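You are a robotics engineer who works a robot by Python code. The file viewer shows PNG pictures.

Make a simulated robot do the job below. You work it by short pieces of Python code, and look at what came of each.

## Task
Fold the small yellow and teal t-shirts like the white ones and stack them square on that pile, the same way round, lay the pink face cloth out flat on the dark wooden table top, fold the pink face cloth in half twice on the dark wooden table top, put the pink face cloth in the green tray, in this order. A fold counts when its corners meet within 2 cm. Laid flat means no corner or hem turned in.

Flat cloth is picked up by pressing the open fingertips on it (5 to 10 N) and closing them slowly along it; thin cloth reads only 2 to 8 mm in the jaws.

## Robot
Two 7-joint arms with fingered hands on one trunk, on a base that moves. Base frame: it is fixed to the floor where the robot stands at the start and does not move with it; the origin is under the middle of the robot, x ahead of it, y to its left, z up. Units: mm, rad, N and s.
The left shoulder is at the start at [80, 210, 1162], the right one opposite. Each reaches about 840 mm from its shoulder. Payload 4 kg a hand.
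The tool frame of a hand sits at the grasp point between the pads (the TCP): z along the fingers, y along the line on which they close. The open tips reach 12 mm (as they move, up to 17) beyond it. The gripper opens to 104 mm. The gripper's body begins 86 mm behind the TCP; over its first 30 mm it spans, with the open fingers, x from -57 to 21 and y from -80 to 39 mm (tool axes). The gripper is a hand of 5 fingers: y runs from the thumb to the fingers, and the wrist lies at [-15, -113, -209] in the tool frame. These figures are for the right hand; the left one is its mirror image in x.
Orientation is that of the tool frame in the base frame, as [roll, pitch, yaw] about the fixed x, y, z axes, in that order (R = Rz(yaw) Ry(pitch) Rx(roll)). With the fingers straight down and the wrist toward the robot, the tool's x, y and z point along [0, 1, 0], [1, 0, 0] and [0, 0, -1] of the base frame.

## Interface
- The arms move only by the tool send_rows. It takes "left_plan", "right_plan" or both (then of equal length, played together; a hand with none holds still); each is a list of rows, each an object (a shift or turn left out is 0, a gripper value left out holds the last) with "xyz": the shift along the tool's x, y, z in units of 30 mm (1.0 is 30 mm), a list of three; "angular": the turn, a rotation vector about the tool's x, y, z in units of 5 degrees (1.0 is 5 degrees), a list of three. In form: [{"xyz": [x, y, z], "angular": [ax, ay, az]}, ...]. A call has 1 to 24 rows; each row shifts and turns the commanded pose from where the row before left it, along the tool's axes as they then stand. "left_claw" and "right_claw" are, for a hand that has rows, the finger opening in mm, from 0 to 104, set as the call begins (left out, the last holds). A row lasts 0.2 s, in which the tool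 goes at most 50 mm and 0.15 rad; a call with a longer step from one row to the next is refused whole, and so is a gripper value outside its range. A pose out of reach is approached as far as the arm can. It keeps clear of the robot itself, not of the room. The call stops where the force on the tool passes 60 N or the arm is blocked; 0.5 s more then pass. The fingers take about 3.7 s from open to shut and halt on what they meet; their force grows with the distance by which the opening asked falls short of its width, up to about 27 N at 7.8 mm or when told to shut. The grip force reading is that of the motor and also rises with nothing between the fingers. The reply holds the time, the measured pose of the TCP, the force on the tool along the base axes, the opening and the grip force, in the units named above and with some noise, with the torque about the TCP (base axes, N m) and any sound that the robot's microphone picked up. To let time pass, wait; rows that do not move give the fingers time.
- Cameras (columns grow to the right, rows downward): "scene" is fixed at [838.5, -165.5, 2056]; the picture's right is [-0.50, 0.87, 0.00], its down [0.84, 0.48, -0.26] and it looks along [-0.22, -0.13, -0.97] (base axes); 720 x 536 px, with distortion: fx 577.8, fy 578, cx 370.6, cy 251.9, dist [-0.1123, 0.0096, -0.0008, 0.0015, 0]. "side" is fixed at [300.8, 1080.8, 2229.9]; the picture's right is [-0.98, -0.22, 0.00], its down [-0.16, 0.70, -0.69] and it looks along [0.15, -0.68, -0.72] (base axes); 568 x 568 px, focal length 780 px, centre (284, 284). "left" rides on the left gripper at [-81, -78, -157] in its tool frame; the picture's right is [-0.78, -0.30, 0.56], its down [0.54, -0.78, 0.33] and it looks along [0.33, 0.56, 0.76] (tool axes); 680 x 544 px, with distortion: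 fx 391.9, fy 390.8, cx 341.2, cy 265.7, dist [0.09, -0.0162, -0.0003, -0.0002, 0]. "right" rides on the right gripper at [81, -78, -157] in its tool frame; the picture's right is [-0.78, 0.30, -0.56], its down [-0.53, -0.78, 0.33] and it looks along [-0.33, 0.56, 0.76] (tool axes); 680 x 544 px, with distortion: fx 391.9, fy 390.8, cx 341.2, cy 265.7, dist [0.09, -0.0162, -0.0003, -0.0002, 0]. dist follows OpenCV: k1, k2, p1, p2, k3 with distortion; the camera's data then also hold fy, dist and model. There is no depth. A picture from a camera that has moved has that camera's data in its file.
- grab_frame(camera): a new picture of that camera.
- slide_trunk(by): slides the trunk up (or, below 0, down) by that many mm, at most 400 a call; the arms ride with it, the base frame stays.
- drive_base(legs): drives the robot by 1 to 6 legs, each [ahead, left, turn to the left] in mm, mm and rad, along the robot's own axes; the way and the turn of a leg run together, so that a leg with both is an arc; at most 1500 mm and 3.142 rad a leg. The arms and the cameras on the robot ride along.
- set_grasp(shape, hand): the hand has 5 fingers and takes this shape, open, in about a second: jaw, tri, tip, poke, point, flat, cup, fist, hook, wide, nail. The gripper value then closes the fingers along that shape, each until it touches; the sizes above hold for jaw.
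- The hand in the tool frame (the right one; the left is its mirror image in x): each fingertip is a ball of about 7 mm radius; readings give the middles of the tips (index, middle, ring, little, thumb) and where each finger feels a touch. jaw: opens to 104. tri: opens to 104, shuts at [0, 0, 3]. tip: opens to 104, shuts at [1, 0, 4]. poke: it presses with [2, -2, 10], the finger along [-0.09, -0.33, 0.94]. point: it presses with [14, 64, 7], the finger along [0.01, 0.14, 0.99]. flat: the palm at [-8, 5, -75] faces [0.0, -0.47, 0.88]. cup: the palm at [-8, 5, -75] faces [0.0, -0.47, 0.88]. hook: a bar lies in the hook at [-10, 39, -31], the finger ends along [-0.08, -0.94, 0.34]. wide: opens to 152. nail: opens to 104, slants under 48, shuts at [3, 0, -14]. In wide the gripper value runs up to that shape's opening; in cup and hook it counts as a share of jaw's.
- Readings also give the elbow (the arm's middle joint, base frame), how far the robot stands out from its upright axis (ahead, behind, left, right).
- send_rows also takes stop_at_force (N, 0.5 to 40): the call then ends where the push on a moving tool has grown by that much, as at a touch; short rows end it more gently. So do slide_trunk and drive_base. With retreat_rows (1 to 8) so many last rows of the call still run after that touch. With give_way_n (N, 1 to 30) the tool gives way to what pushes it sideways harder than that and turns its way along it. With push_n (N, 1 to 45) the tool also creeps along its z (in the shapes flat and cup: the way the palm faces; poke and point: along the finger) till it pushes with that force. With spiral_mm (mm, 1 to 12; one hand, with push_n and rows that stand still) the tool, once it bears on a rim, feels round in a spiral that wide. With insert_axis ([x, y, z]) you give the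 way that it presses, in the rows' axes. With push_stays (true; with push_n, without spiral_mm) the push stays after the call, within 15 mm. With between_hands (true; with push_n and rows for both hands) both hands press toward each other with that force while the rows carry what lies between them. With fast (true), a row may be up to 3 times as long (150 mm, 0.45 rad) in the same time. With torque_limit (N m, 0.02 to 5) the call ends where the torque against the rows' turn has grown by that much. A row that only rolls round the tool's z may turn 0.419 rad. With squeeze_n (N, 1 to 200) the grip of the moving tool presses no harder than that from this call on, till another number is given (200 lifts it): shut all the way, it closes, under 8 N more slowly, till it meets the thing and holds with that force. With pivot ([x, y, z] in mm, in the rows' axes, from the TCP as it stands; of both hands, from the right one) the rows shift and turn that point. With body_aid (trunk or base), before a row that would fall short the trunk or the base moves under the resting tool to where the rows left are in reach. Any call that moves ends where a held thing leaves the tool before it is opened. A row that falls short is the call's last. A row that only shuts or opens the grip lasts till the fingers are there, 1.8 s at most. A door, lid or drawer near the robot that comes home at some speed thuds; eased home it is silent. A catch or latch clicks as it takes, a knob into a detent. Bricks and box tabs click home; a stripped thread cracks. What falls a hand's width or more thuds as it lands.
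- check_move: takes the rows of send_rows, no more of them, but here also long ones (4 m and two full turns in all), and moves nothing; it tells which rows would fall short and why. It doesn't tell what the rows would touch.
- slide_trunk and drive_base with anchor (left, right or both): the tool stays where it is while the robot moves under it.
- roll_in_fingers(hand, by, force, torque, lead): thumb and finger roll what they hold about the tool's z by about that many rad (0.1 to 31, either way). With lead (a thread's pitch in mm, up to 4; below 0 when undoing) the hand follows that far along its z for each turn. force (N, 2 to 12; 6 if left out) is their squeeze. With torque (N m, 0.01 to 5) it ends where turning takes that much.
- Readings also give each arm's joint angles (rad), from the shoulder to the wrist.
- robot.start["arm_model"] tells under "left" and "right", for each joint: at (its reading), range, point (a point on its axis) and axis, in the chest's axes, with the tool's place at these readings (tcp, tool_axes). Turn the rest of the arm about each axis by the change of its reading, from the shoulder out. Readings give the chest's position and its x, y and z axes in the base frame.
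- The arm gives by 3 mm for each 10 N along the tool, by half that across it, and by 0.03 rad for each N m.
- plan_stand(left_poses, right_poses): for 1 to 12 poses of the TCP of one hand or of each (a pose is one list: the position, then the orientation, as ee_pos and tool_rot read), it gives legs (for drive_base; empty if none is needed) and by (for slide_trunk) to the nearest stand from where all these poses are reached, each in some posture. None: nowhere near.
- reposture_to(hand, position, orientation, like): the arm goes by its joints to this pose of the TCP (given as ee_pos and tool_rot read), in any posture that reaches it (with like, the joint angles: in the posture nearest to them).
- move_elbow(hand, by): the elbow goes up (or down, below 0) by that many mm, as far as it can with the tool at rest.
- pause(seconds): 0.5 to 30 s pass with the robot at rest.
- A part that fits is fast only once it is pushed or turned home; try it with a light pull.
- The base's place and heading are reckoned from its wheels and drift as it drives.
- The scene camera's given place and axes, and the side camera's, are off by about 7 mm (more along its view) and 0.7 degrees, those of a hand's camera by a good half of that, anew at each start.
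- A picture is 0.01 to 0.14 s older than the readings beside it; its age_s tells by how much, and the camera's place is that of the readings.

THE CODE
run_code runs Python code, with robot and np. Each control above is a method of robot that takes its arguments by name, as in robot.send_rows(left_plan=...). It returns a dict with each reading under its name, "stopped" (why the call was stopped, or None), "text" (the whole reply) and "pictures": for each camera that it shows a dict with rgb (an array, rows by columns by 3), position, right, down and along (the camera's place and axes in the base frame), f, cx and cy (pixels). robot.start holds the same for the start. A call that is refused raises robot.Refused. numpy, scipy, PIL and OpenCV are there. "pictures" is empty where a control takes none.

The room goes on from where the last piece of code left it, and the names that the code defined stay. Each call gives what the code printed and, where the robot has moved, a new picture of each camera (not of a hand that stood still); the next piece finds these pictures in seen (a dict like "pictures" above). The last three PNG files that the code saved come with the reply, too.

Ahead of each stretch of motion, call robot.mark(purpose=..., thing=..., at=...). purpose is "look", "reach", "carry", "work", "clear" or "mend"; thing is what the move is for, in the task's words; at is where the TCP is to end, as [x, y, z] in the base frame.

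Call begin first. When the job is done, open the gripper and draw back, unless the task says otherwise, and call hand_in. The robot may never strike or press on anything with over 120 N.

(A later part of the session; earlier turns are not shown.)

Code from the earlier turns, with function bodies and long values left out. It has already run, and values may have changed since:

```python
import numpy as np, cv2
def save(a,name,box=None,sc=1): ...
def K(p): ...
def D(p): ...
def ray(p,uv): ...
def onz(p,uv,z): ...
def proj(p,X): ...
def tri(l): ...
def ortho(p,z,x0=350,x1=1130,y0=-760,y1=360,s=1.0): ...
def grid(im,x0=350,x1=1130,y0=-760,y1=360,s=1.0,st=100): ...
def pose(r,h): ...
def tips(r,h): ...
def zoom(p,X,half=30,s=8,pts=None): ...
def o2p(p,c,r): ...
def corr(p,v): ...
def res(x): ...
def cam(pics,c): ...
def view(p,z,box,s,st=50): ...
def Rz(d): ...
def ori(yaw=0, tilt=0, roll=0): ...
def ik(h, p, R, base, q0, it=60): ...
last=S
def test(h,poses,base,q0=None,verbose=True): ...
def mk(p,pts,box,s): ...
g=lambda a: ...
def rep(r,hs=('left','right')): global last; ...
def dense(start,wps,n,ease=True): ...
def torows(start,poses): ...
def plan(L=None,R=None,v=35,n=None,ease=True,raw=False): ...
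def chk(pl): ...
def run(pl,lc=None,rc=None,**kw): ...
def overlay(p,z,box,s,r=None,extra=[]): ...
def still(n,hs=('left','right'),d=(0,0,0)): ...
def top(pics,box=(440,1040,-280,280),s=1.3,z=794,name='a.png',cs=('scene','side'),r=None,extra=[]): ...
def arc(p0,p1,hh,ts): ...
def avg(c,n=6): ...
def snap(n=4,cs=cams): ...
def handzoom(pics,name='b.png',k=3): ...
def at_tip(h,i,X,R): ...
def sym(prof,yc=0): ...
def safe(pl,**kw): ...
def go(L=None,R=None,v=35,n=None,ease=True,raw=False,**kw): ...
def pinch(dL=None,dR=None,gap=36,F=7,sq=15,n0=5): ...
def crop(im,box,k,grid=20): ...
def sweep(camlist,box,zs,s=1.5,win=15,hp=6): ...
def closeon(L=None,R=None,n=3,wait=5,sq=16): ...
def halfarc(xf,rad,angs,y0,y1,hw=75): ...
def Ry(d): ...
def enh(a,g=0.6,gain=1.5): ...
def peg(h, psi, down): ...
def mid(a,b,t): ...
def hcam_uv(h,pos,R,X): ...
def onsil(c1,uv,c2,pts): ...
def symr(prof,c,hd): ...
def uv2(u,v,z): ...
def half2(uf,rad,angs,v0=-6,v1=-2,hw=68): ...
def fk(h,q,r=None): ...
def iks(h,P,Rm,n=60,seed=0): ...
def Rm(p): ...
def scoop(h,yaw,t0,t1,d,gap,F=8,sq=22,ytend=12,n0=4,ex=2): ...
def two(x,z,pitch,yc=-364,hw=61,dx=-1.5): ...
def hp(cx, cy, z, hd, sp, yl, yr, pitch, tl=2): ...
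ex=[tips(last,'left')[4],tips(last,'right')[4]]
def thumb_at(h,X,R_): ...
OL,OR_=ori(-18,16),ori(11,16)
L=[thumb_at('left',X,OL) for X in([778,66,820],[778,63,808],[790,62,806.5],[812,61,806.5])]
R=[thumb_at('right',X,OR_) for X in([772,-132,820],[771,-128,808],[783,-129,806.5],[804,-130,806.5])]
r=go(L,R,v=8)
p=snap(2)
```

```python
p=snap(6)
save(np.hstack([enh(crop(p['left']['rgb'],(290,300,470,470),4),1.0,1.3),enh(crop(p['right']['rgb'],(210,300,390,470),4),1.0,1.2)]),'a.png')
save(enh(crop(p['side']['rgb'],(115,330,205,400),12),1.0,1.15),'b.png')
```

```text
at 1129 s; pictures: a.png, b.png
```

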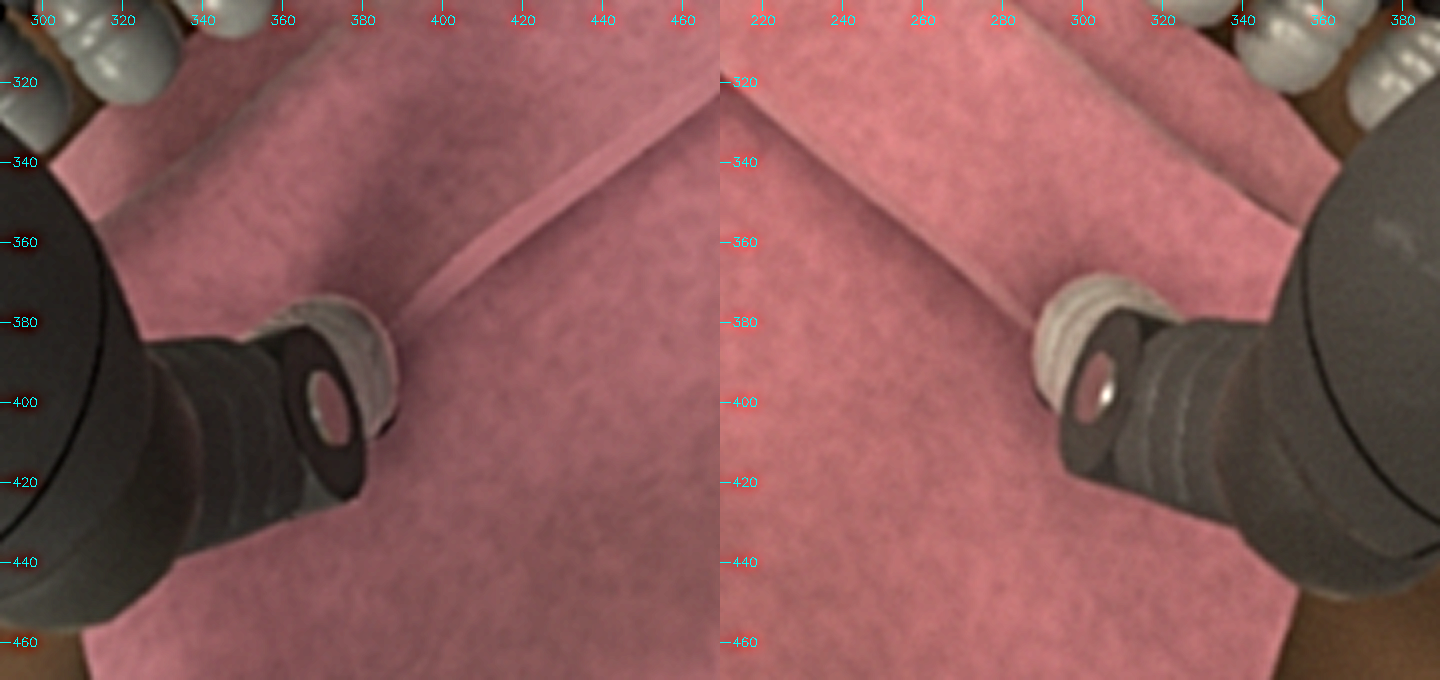

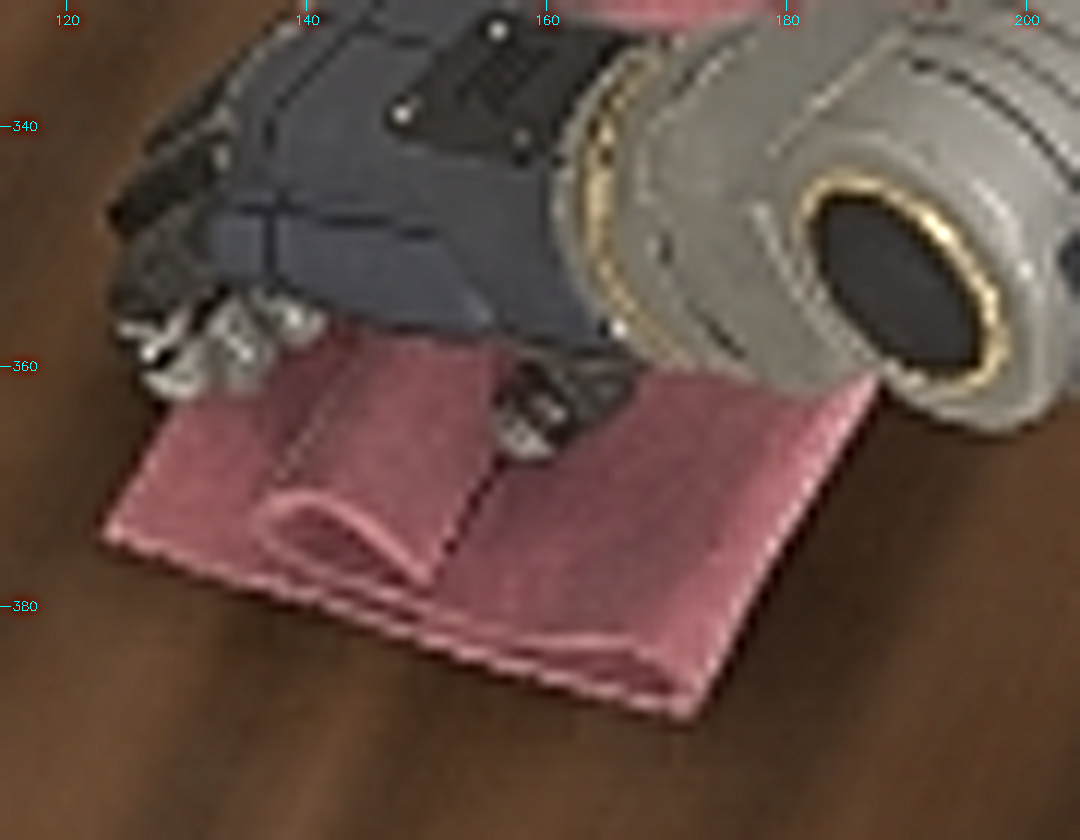

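```python
L=[thumb_at('left',X,OL) for X in([813,60,815],[822,60,818],[850,58,817])]
R=[thumb_at('right',X,OR_) for X in([805,-130,815],[814,-131,818],[842,-133,817])]
r=go(L,R,v=8)
print(tips(r,'left')[4],tips(r,'right')[4])
p=snap(2)
top(p,box=(690,950,-230,170),s=1.9,z=800,name='a.png',r=last)
```

```text
t 1131.3 stopped None base [212.9, -49.9, 0.006] chest 1272.0
  l [872.3, 52.0, 826.7] [164.   0.  72.] F [-1.5, 0.9, -1.5] gap 33.3 gf 0.0 el [441.0, 238.0, 1023.0]
  r [864.9, -128.9, 825.2] [164.   0. 101.] F [0.6, 2.6, -0.6] gap 33.3 gf 0.1 el [451.0, -340.0, 1030.0]
  >> left joints allow a turn about the tool's z of: [1.222, -1.745] | right joints allow a turn about the tool's z of: [1.745, -0.349]
[850.17483892  58.27493576 817.23837074] [ 841.66887535 -133.27636289  815.52413853]
at 1131 s; pictures: scene, right, left, side, a.png
```

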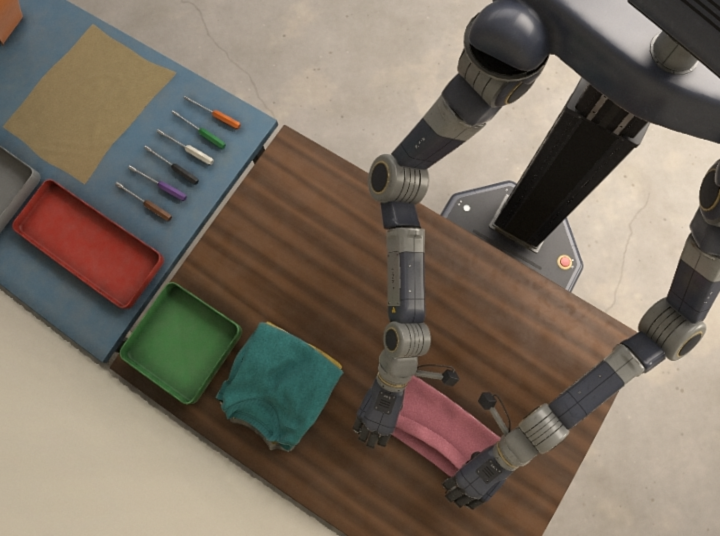

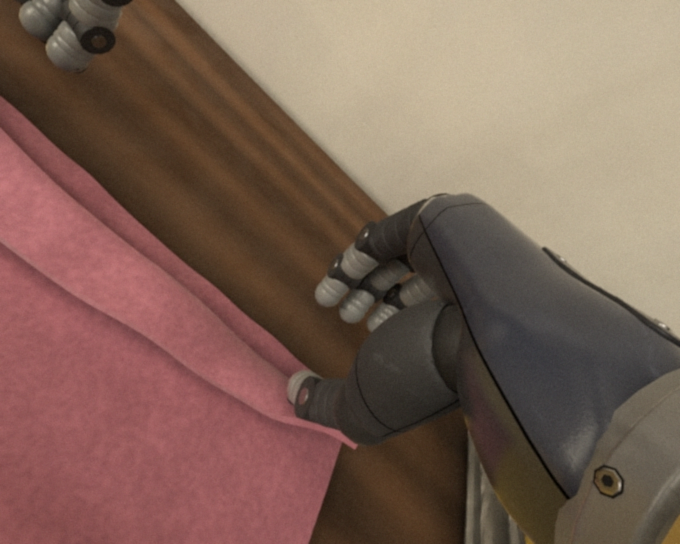

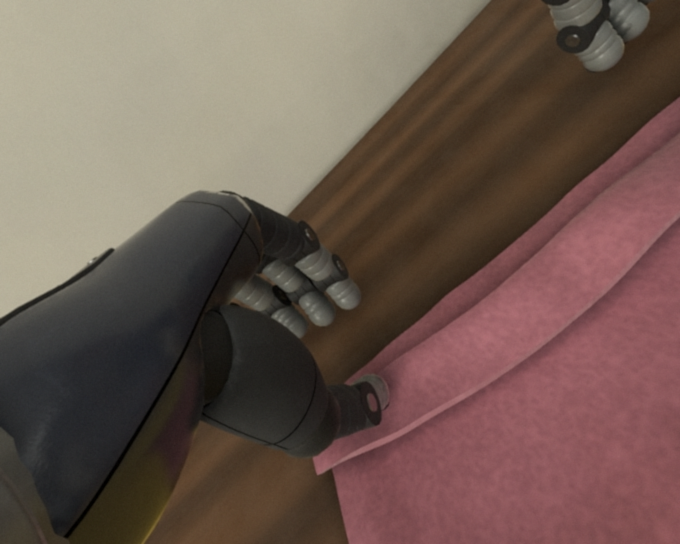

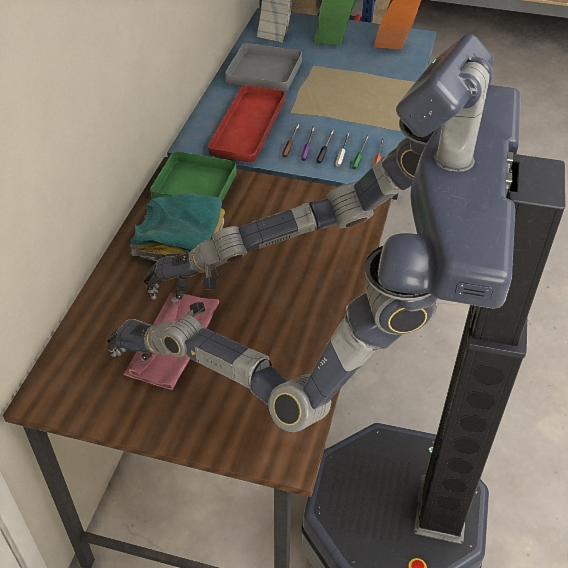

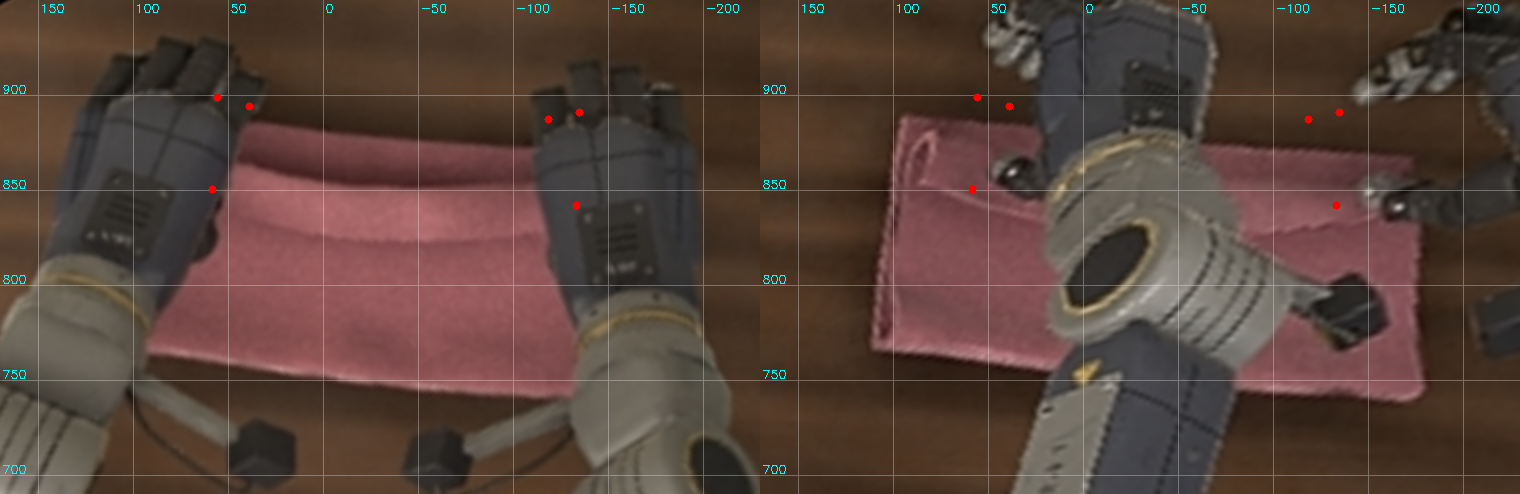

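```python
L=[thumb_at('left',X,OL) for X in([872,57,816],[886,56,820],[894,58,836])]
R=[thumb_at('right',X,OR_) for X in([862,-134,815],[876,-135,819],[884,-137,836])]
r=go(L,R,v=9)
p=snap(2)
top(p,box=(690,950,-230,170),s=1.9,z=800,name='a.png',r=last)
```

```text
t 1133.4 stopped None base [212.9, -49.9, 0.006] chest 1272.0
  l [916.4, 51.2, 844.7] [164.   0.  72.] F [-0.4, 0.8, -0.9] gap 33.3 gf 0.0 el [484.0, 232.0, 1053.0]
  r [907.1, -132.5, 845.8] [164.  -0. 101.] F [-0.4, 2.9, -2.5] gap 33.0 gf 0.1 el [489.0, -335.0, 1057.0]
  >> left joints allow a turn about the tool's z of: [0.0, -1.571] | right joints allow a turn about the tool's z of: [1.396, -0.175]
at 1133 s; pictures: scene, right, left, side, a.png
```

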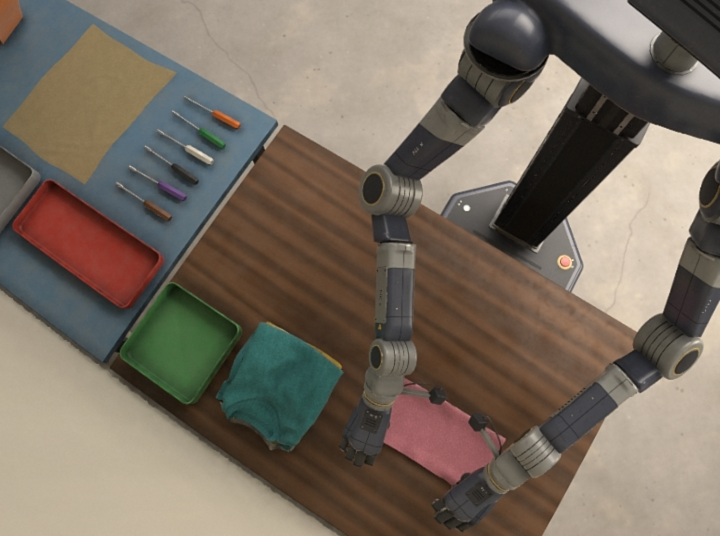

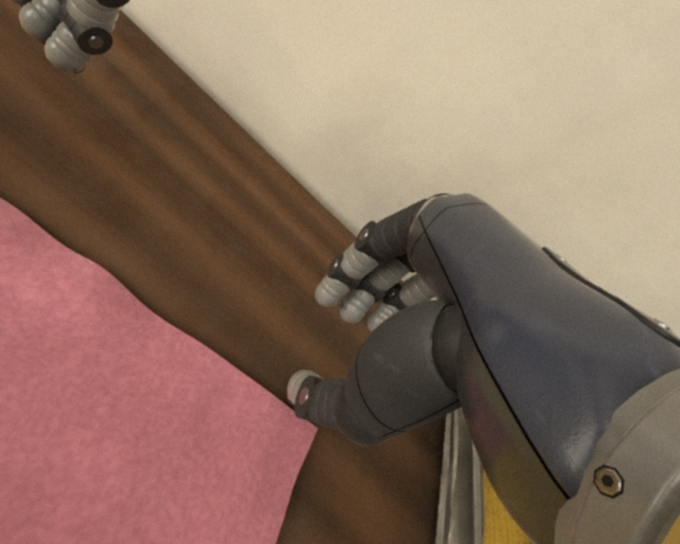

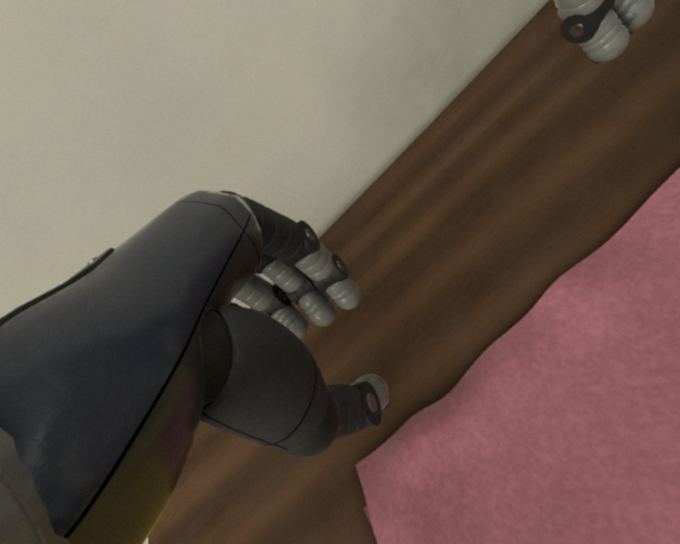

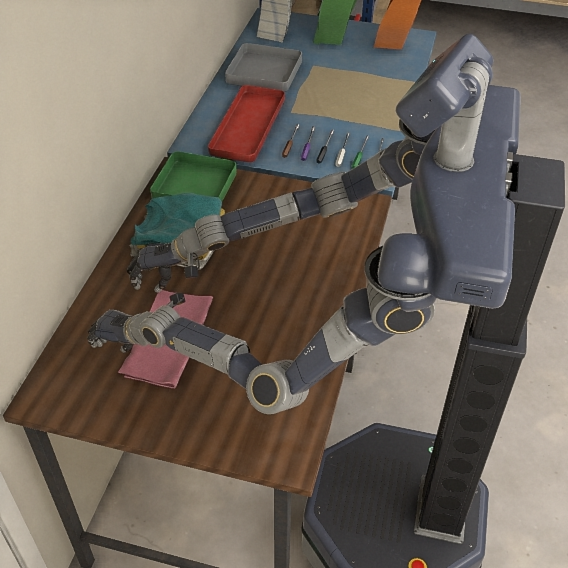

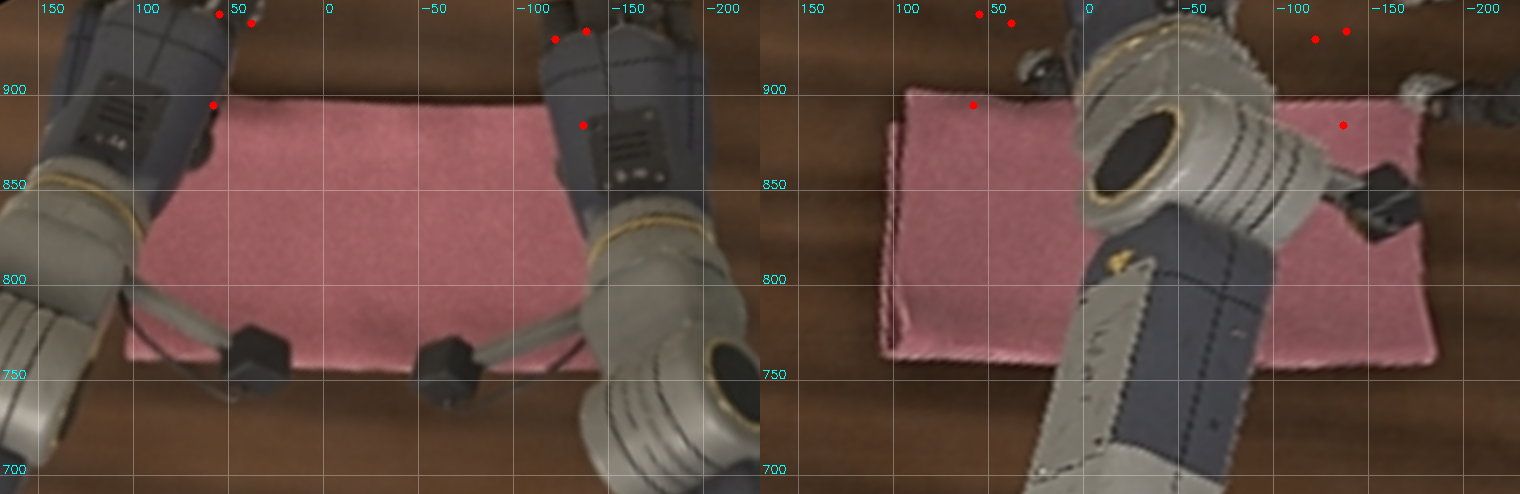

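```python
p=snap(4)
save(np.hstack([overlay(cam(p,'left'),797,(820,930,-20,130),4.5,None,[]),overlay(cam(p,'right'),797,(820,930,-200,-50),4.5,None,[])]),'a.png')
save(enh(crop(p['side']['rgb'],(110,335,200,400),12),1.0,1.15),'b.png')
```

```text
at 1133 s; pictures: a.png, b.png
```

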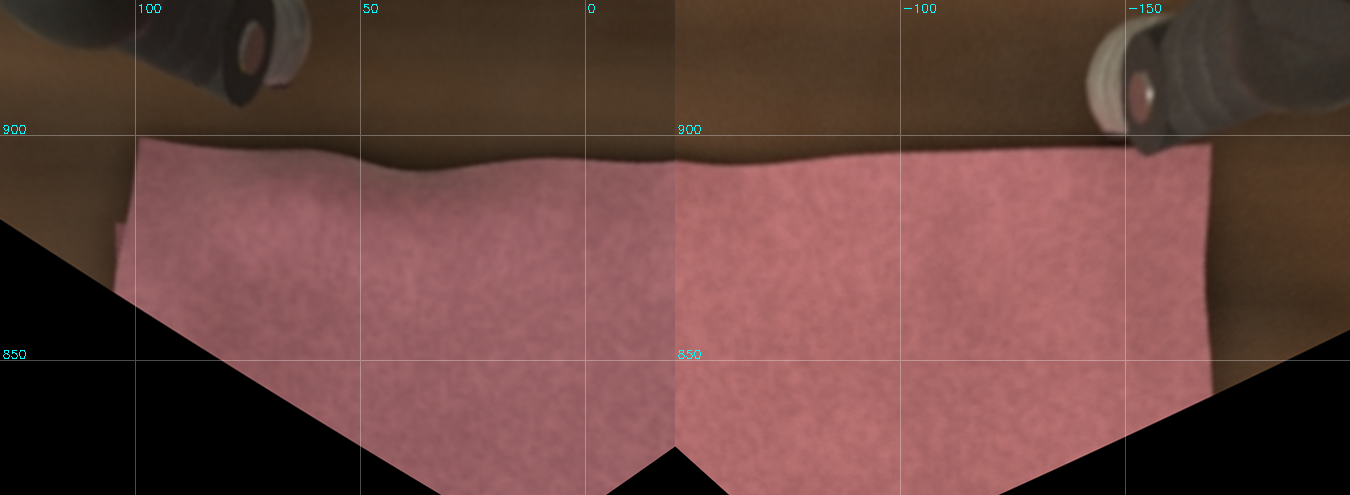

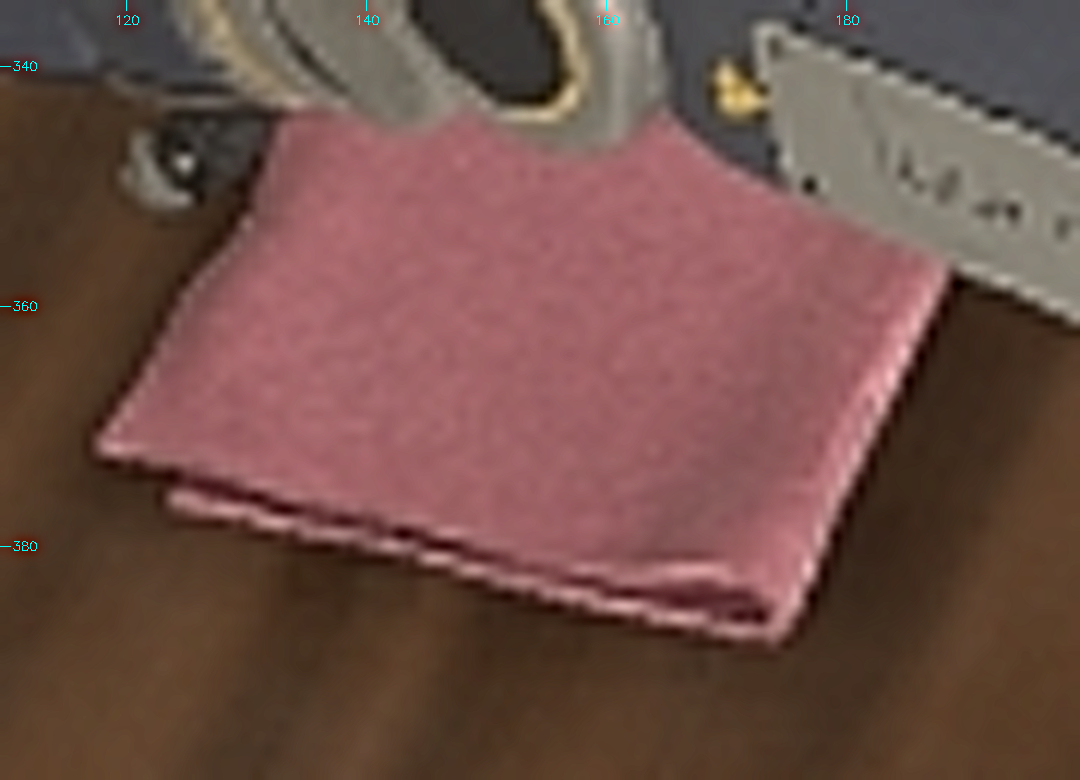

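```python
robot.mark(purpose='mend',thing='pink face cloth, top layer',at=[887,75,806])
L=[([894,70,832],ori(-14,3)),([888,75,820],ori(-12,-4.5)),([888,75,810],ori(-12,-4.5))]
R=[([893,-142,832],ori(12,3)),([888,-144,820],ori(12,-4.5)),([888,-144,810],ori(12,-4.5))]
r=go(L,R,v=12,lc=26,rc=26)
print(tips(r,'left').round(),tips(r,'right').round())
```

```text
t 1135.6 stopped None base [212.9, -49.9, 0.006] chest 1272.2
  l [887.7, 75.5, 809.8] [-175.    0.   78.] F [0.3, 1.5, -0.3] gap 27.0 gf 0.0 el [515.0, 215.0, 1079.0]
  r [888.5, -143.5, 809.5] [-176.    0.  102.] F [2.0, 0.5, 0.7] gap 26.1 gf 0.0 el [530.0, -310.0, 1096.0]
  >> left joints allow a turn about the tool's z of: [0.524, -0.873] | right joints allow a turn about the tool's z of: [0.873, -0.524]
[[905.  65. 804.]
 [909.  82. 804.]
 [914.  98. 808.]
 [921. 113. 820.]
 [867.  80. 808.]] [[ 907. -134.  805.]
 [ 910. -150.  804.]
 [ 915. -166.  808.]
 [ 920. -179.  819.]
 [ 868. -148.  808.]]
at 1136 s; pictures: scene, right, left, side
```

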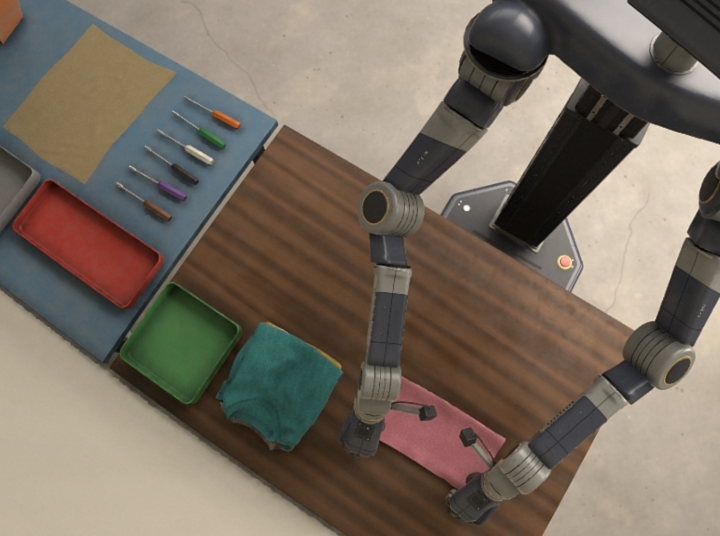

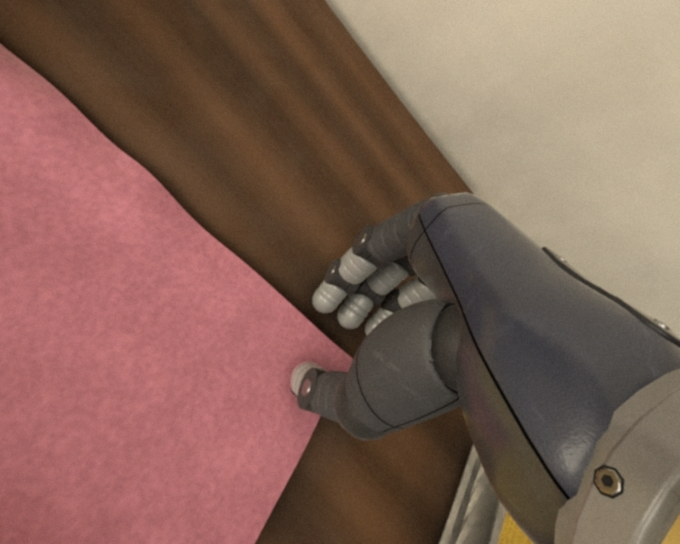

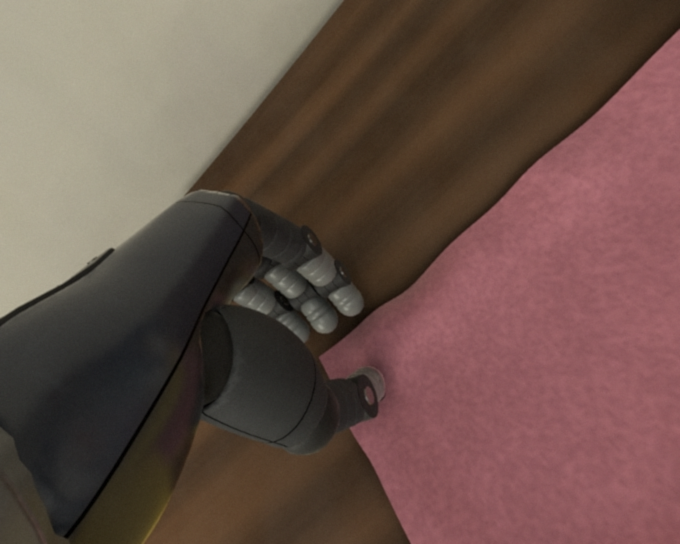

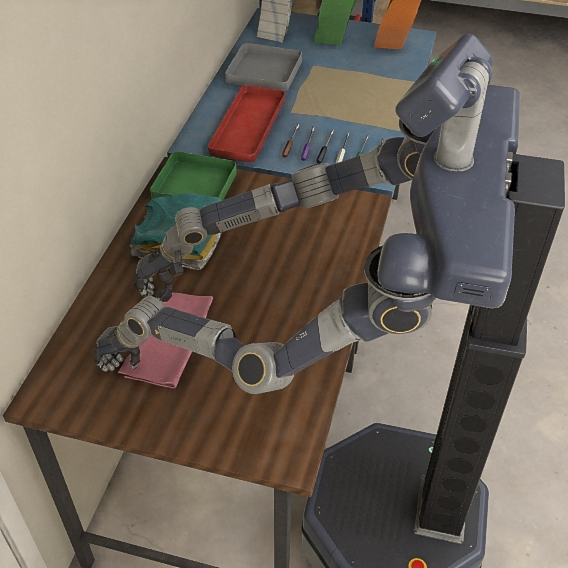

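```python
r=pinch(-10,-10,gap=26,F=5,sq=14,n0=4)
pL,pR=pose(last,'left')[0].copy(),pose(last,'right')[0].copy(); print(pL,pR,tips(r,'left').round(),tips(r,'right').round())
r=go([(pL+[-3,0,16],None),(pL+[-14,1,40],None)],[(pR+[-3,0,16],None),(pR+[-14,1,40],None)],v=10)
print([t[1] for t in r['left_fingertips']],[t[1] for t in r['right_fingertips']])
p=snap(3)
top(p,box=(690,950,-230,170),s=1.9,z=795,name='a.png',r=last)
```

```text
t 1136.7 stopped None base [212.9, -49.9, 0.006] chest 1272.3
  l [887.7, 75.3, 805.0] [-175.    0.   78.] F [0.5, 0.4, 2.2] gap 27.3 gf 0.0 el [516.0, 212.0, 1079.0]
  r [887.7, -143.3, 805.1] [-176.    0.  102.] F [0.1, -1.0, 2.1] gap 26.1 gf 0.1 el [530.0, -308.0, 1095.0]
  >> left_mean force: [0.37, 0.73, 1.27] | right_mean force: [0.71, -0.23, 0.8] | left joints allow a turn about the tool's z of: [0.524, -0.873] | right joints allow a turn about the tool's z of: [0.873, -0.524]
t 1138.8 stopped None base [212.9, -50.0, 0.006] chest 1272.2
  l [878.1, 76.7, 805.9] [-176.    0.   78.] F [2.4, -0.8, 4.9] gap 0.0 gf 14.1 el [507.0, 220.0, 1071.0]
  r [878.2, -145.1, 806.2] [-176.    0.  102.] F [0.9, 1.9, 4.7] gap 0.0 gf 14.0 el [523.0, -317.0, 1089.0]
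  >> left_mean force: [2.51, -0.32, 5.12] | right_mean force: [1.97, 1.39, 4.67] | left joints allow a turn about the tool's z of: [0.698, -1.047] | right joints allow a turn about the tool's z of: [0.873, -0.524]
left tips y [5.4, 3.0, -0.1, 2.5, -12.5]
right tips y [5.3, 5.4, -1.0, 1.8, -7.9]
[878.1  76.7 805.9] [ 878.2 -145.1  806.2] [[882.  72. 801.]
 [883.  88. 801.]
 [884. 104. 806.]
 [891. 118. 818.]
 [866.  80. 803.]] [[ 882. -137.  800.]
 [ 885. -155.  801.]
 [ 883. -172.  807.]
 [ 890. -185.  819.]
 [ 870. -146.  803.]]
t 1140.4 stopped None base [212.9, -49.9, 0.006] chest 1272.2
  l [862.9, 79.0, 842.2] [-175.    0.   78.] F [0.7, 0.2, -1.5] gap 0.0 gf 14.6 el [494.0, 237.0, 1064.0]
  r [864.2, -144.4, 843.3] [-176.    0.  102.] F [1.3, 1.6, -0.9] gap 0.0 gf 14.4 el [514.0, -339.0, 1086.0]
  >> left joints allow a turn about the tool's z of: [0.873, -1.222] | right joints allow a turn about the tool's z of: [1.222, -0.873]
[3.5, 2.4, -0.1, 2.5, -12.5] [6.6, 4.3, -1.0, 1.8, -7.9]
at 1140 s; pictures: scene, right, left, side, a.png
```

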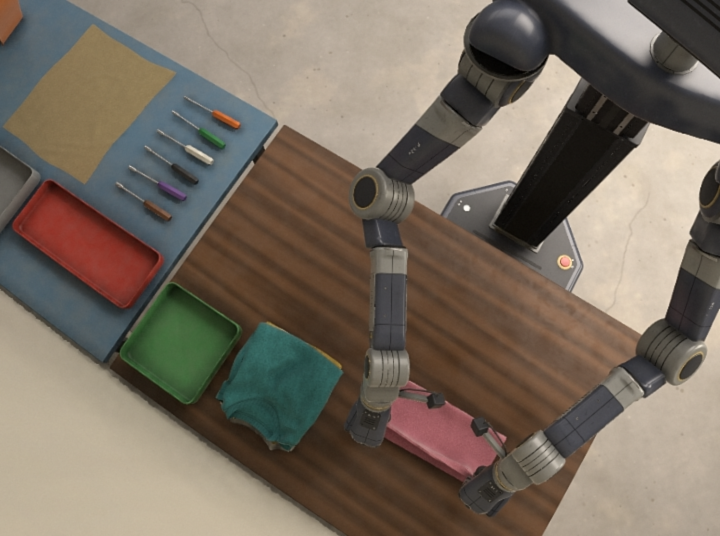

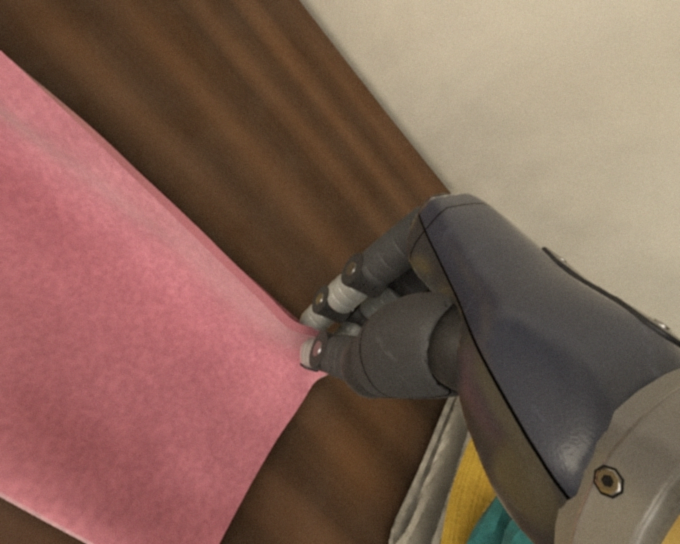

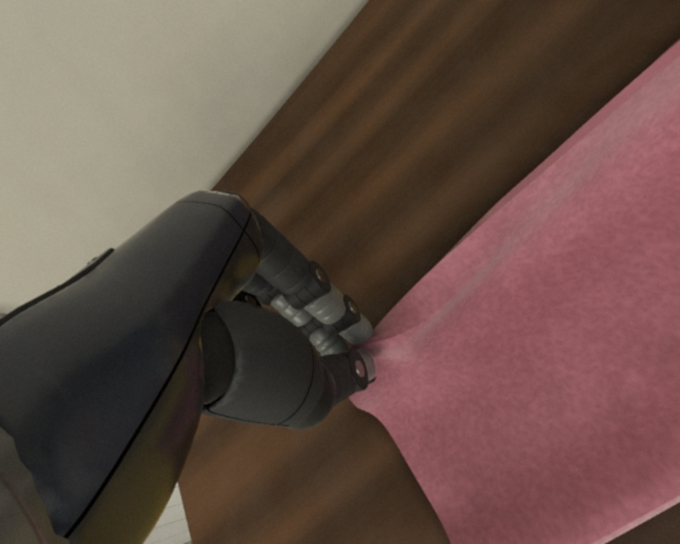

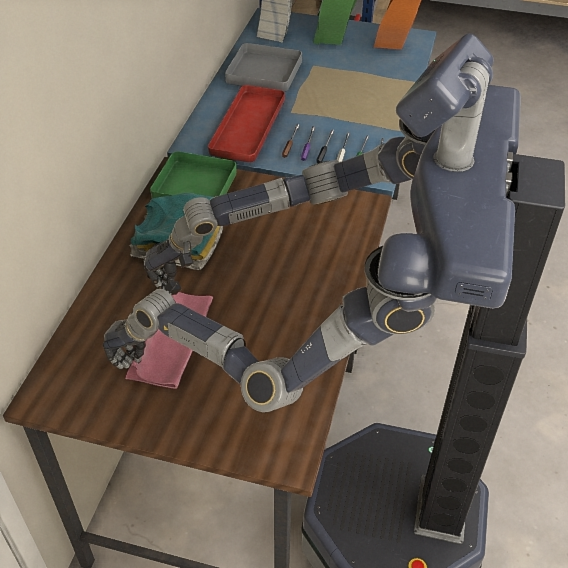

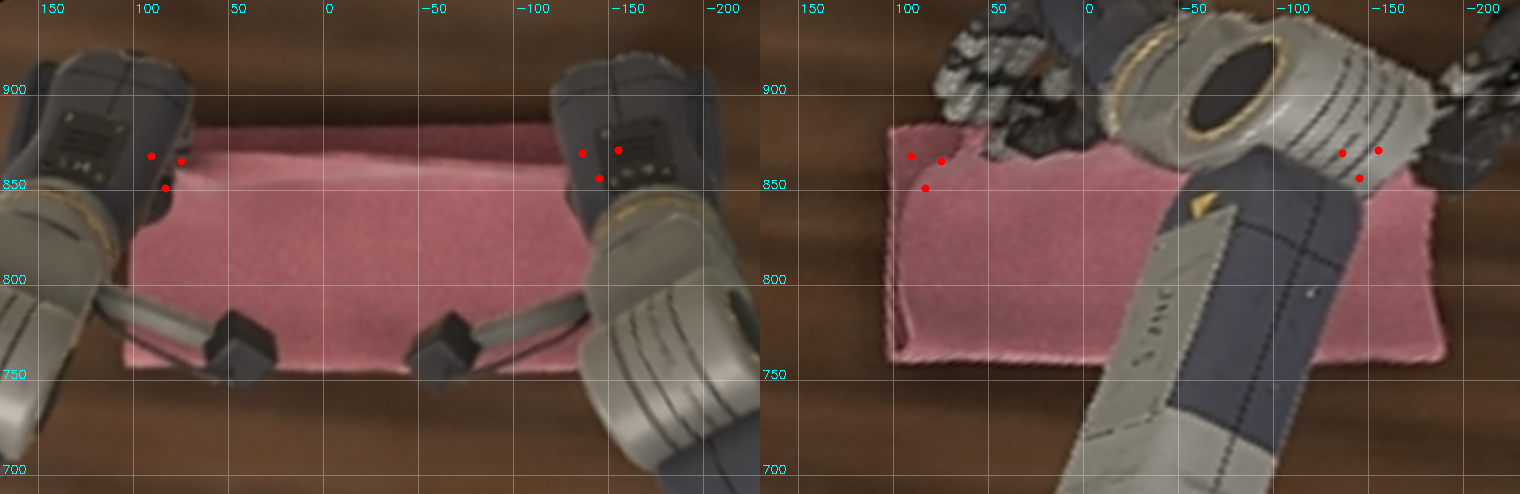

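```python
def pr(dx,z,dy=0,k=0): return (np.array([pL[0]+dx-k,pL[1]+dy,z]),None),(np.array([pR[0]+dx+k,pR[1]+dy,z]),None)
W=[pr(-33,877,2),pr(-62,901,3),pr(-88,903,4),pr(-88,893,4),pr(-62,868,5,1),pr(-33,836,5,2),pr(-18,815,5,2),pr(-16,809,5,2)]
r=go([w[0] for w in W],[w[1] for w in W],v=14)
p=snap(3)
top(p,box=(690,950,-230,170),s=1.9,z=797,name='a.png',r=last)
```

```text
t 1143.5 stopped None base [212.9, -49.9, 0.006] chest 1271.3
  l [790.3, 80.0, 894.5] [-175.    0.   78.] F [0.2, 0.6, -0.1] gap 0.0 gf 14.1 el [446.0, 263.0, 1034.0]
  r [790.5, -141.6, 893.0] [-175.    0.  102.] F [1.9, 0.7, -0.5] gap 0.0 gf 14.3 el [477.0, -376.0, 1065.0]
  >> left joints allow a turn about the tool's z of: [1.745, -2.094] | right joints allow a turn about the tool's z of: [1.92, -1.745]
t 1146.6 stopped None base [212.9, -49.9, 0.006] chest 1272.0
  l [860.2, 81.0, 810.1] [-176.    0.   78.] F [-0.2, 0.0, 1.1] gap 0.0 gf 13.7 el [489.0, 232.0, 1057.0]
  r [864.0, -140.4, 809.6] [-176.    0.  102.] F [0.9, 1.7, 0.8] gap 0.0 gf 14.0 el [513.0, -327.0, 1080.0]
  >> left joints allow a turn about the tool's z of: [0.873, -1.222] | right joints allow a turn about the tool's z of: [1.047, -0.873]
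at 1147 s; pictures: scene, right, left, side, a.png
```

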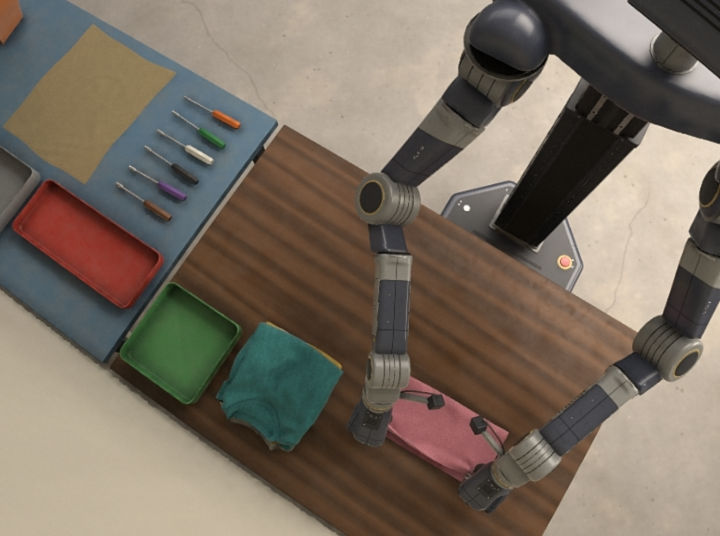

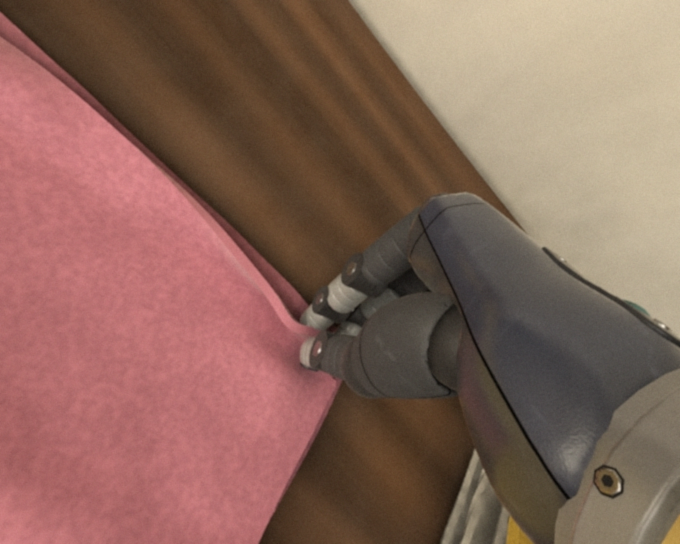

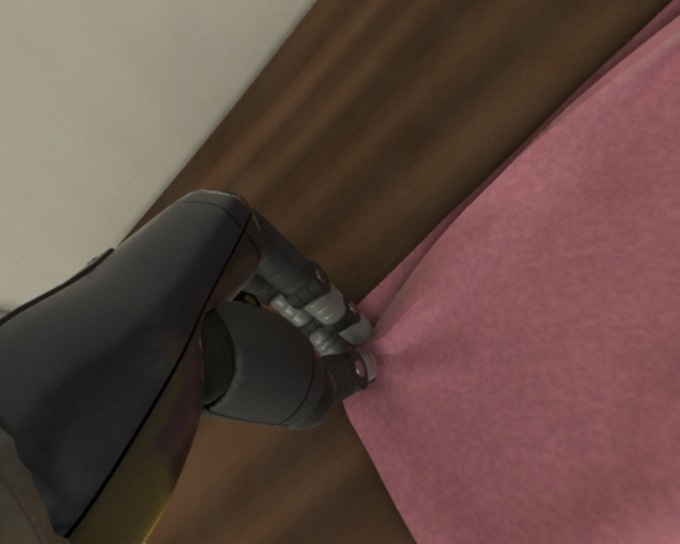

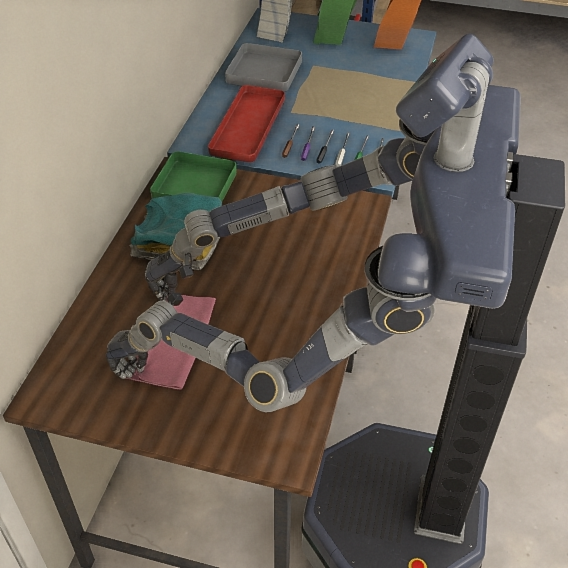

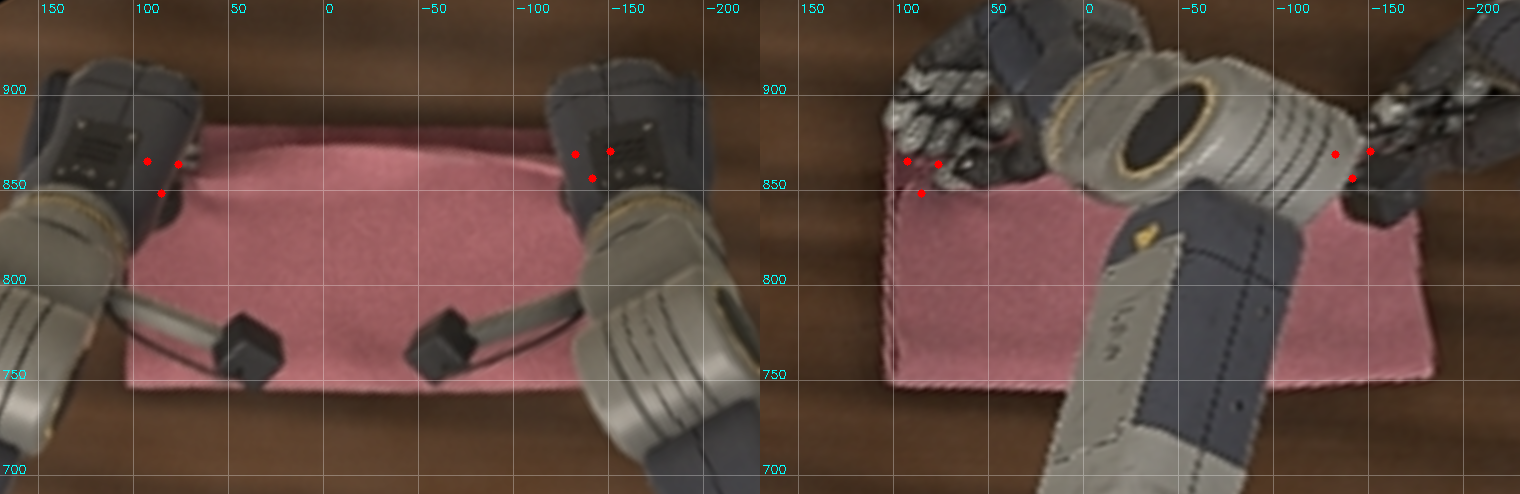

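```python
robot.mark(purpose='clear',thing='pink face cloth',at=[840,150,890])
a,b=pose(last,'left')[0],pose(last,'right')[0]
r=go([(a+[13,-2,3],ori(-12,4))],[(b+[13,2,3],ori(12,4))],n=6,ease=False,lc=30,rc=30)
L=[(a+[16,0,24],ori(-14,6)),([855,130,880],ori(-45,4)),([822,165,885],ori(-80,3))]
R=[(b+[16,0,24],ori(14,6)),([845,-160,885],ori(25,4)),([740,-215,930],ori(35,3))]
r=go(L,R,v=28)
p=snap(5)
top(p,box=(690,950,-230,170),s=1.9,z=797,name='a.png',r=last)
save(np.hstack([overlay(cam(p,c),797,(720,910,-200,130),2.3,None,[]) for c in('left','right')]),'b.png')
```

```text
t 1148.2 stopped None base [212.9, -49.9, 0.006] chest 1272.0
  l [873.4, 79.4, 813.0] [176.   0.  78.] F [-0.5, 0.2, -1.1] gap 32.1 gf 0.0 el [473.0, 238.0, 1045.0]
  r [876.5, -138.3, 812.6] [176.   0. 102.] F [0.7, 1.6, -0.5] gap 29.7 gf 0.2 el [500.0, -334.0, 1068.0]
  >> left joints allow a turn about the tool's z of: [0.873, -1.396] | right joints allow a turn about the tool's z of: [1.222, -0.873]
t 1150.9 stopped None base [212.9, -49.9, 0.006] chest 1271.5
  l [822.6, 164.9, 884.6] [177.  -0.  10.] F [-0.2, -2.2, -0.7] gap 31.8 gf 0.0 el [513.0, 287.0, 1113.0]
  r [738.7, -214.9, 929.7] [176.   0. 125.] F [-1.1, 0.6, 0.1] gap 29.7 gf 0.1 el [391.0, -450.0, 1061.0]
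  >> left joints allow a turn about the tool's z of: [0.175, -3.316] | right joints allow a turn about the tool's z of: [1.92, -2.793]
at 1151 s; pictures: scene, right, left, side, a.png, b.png
```

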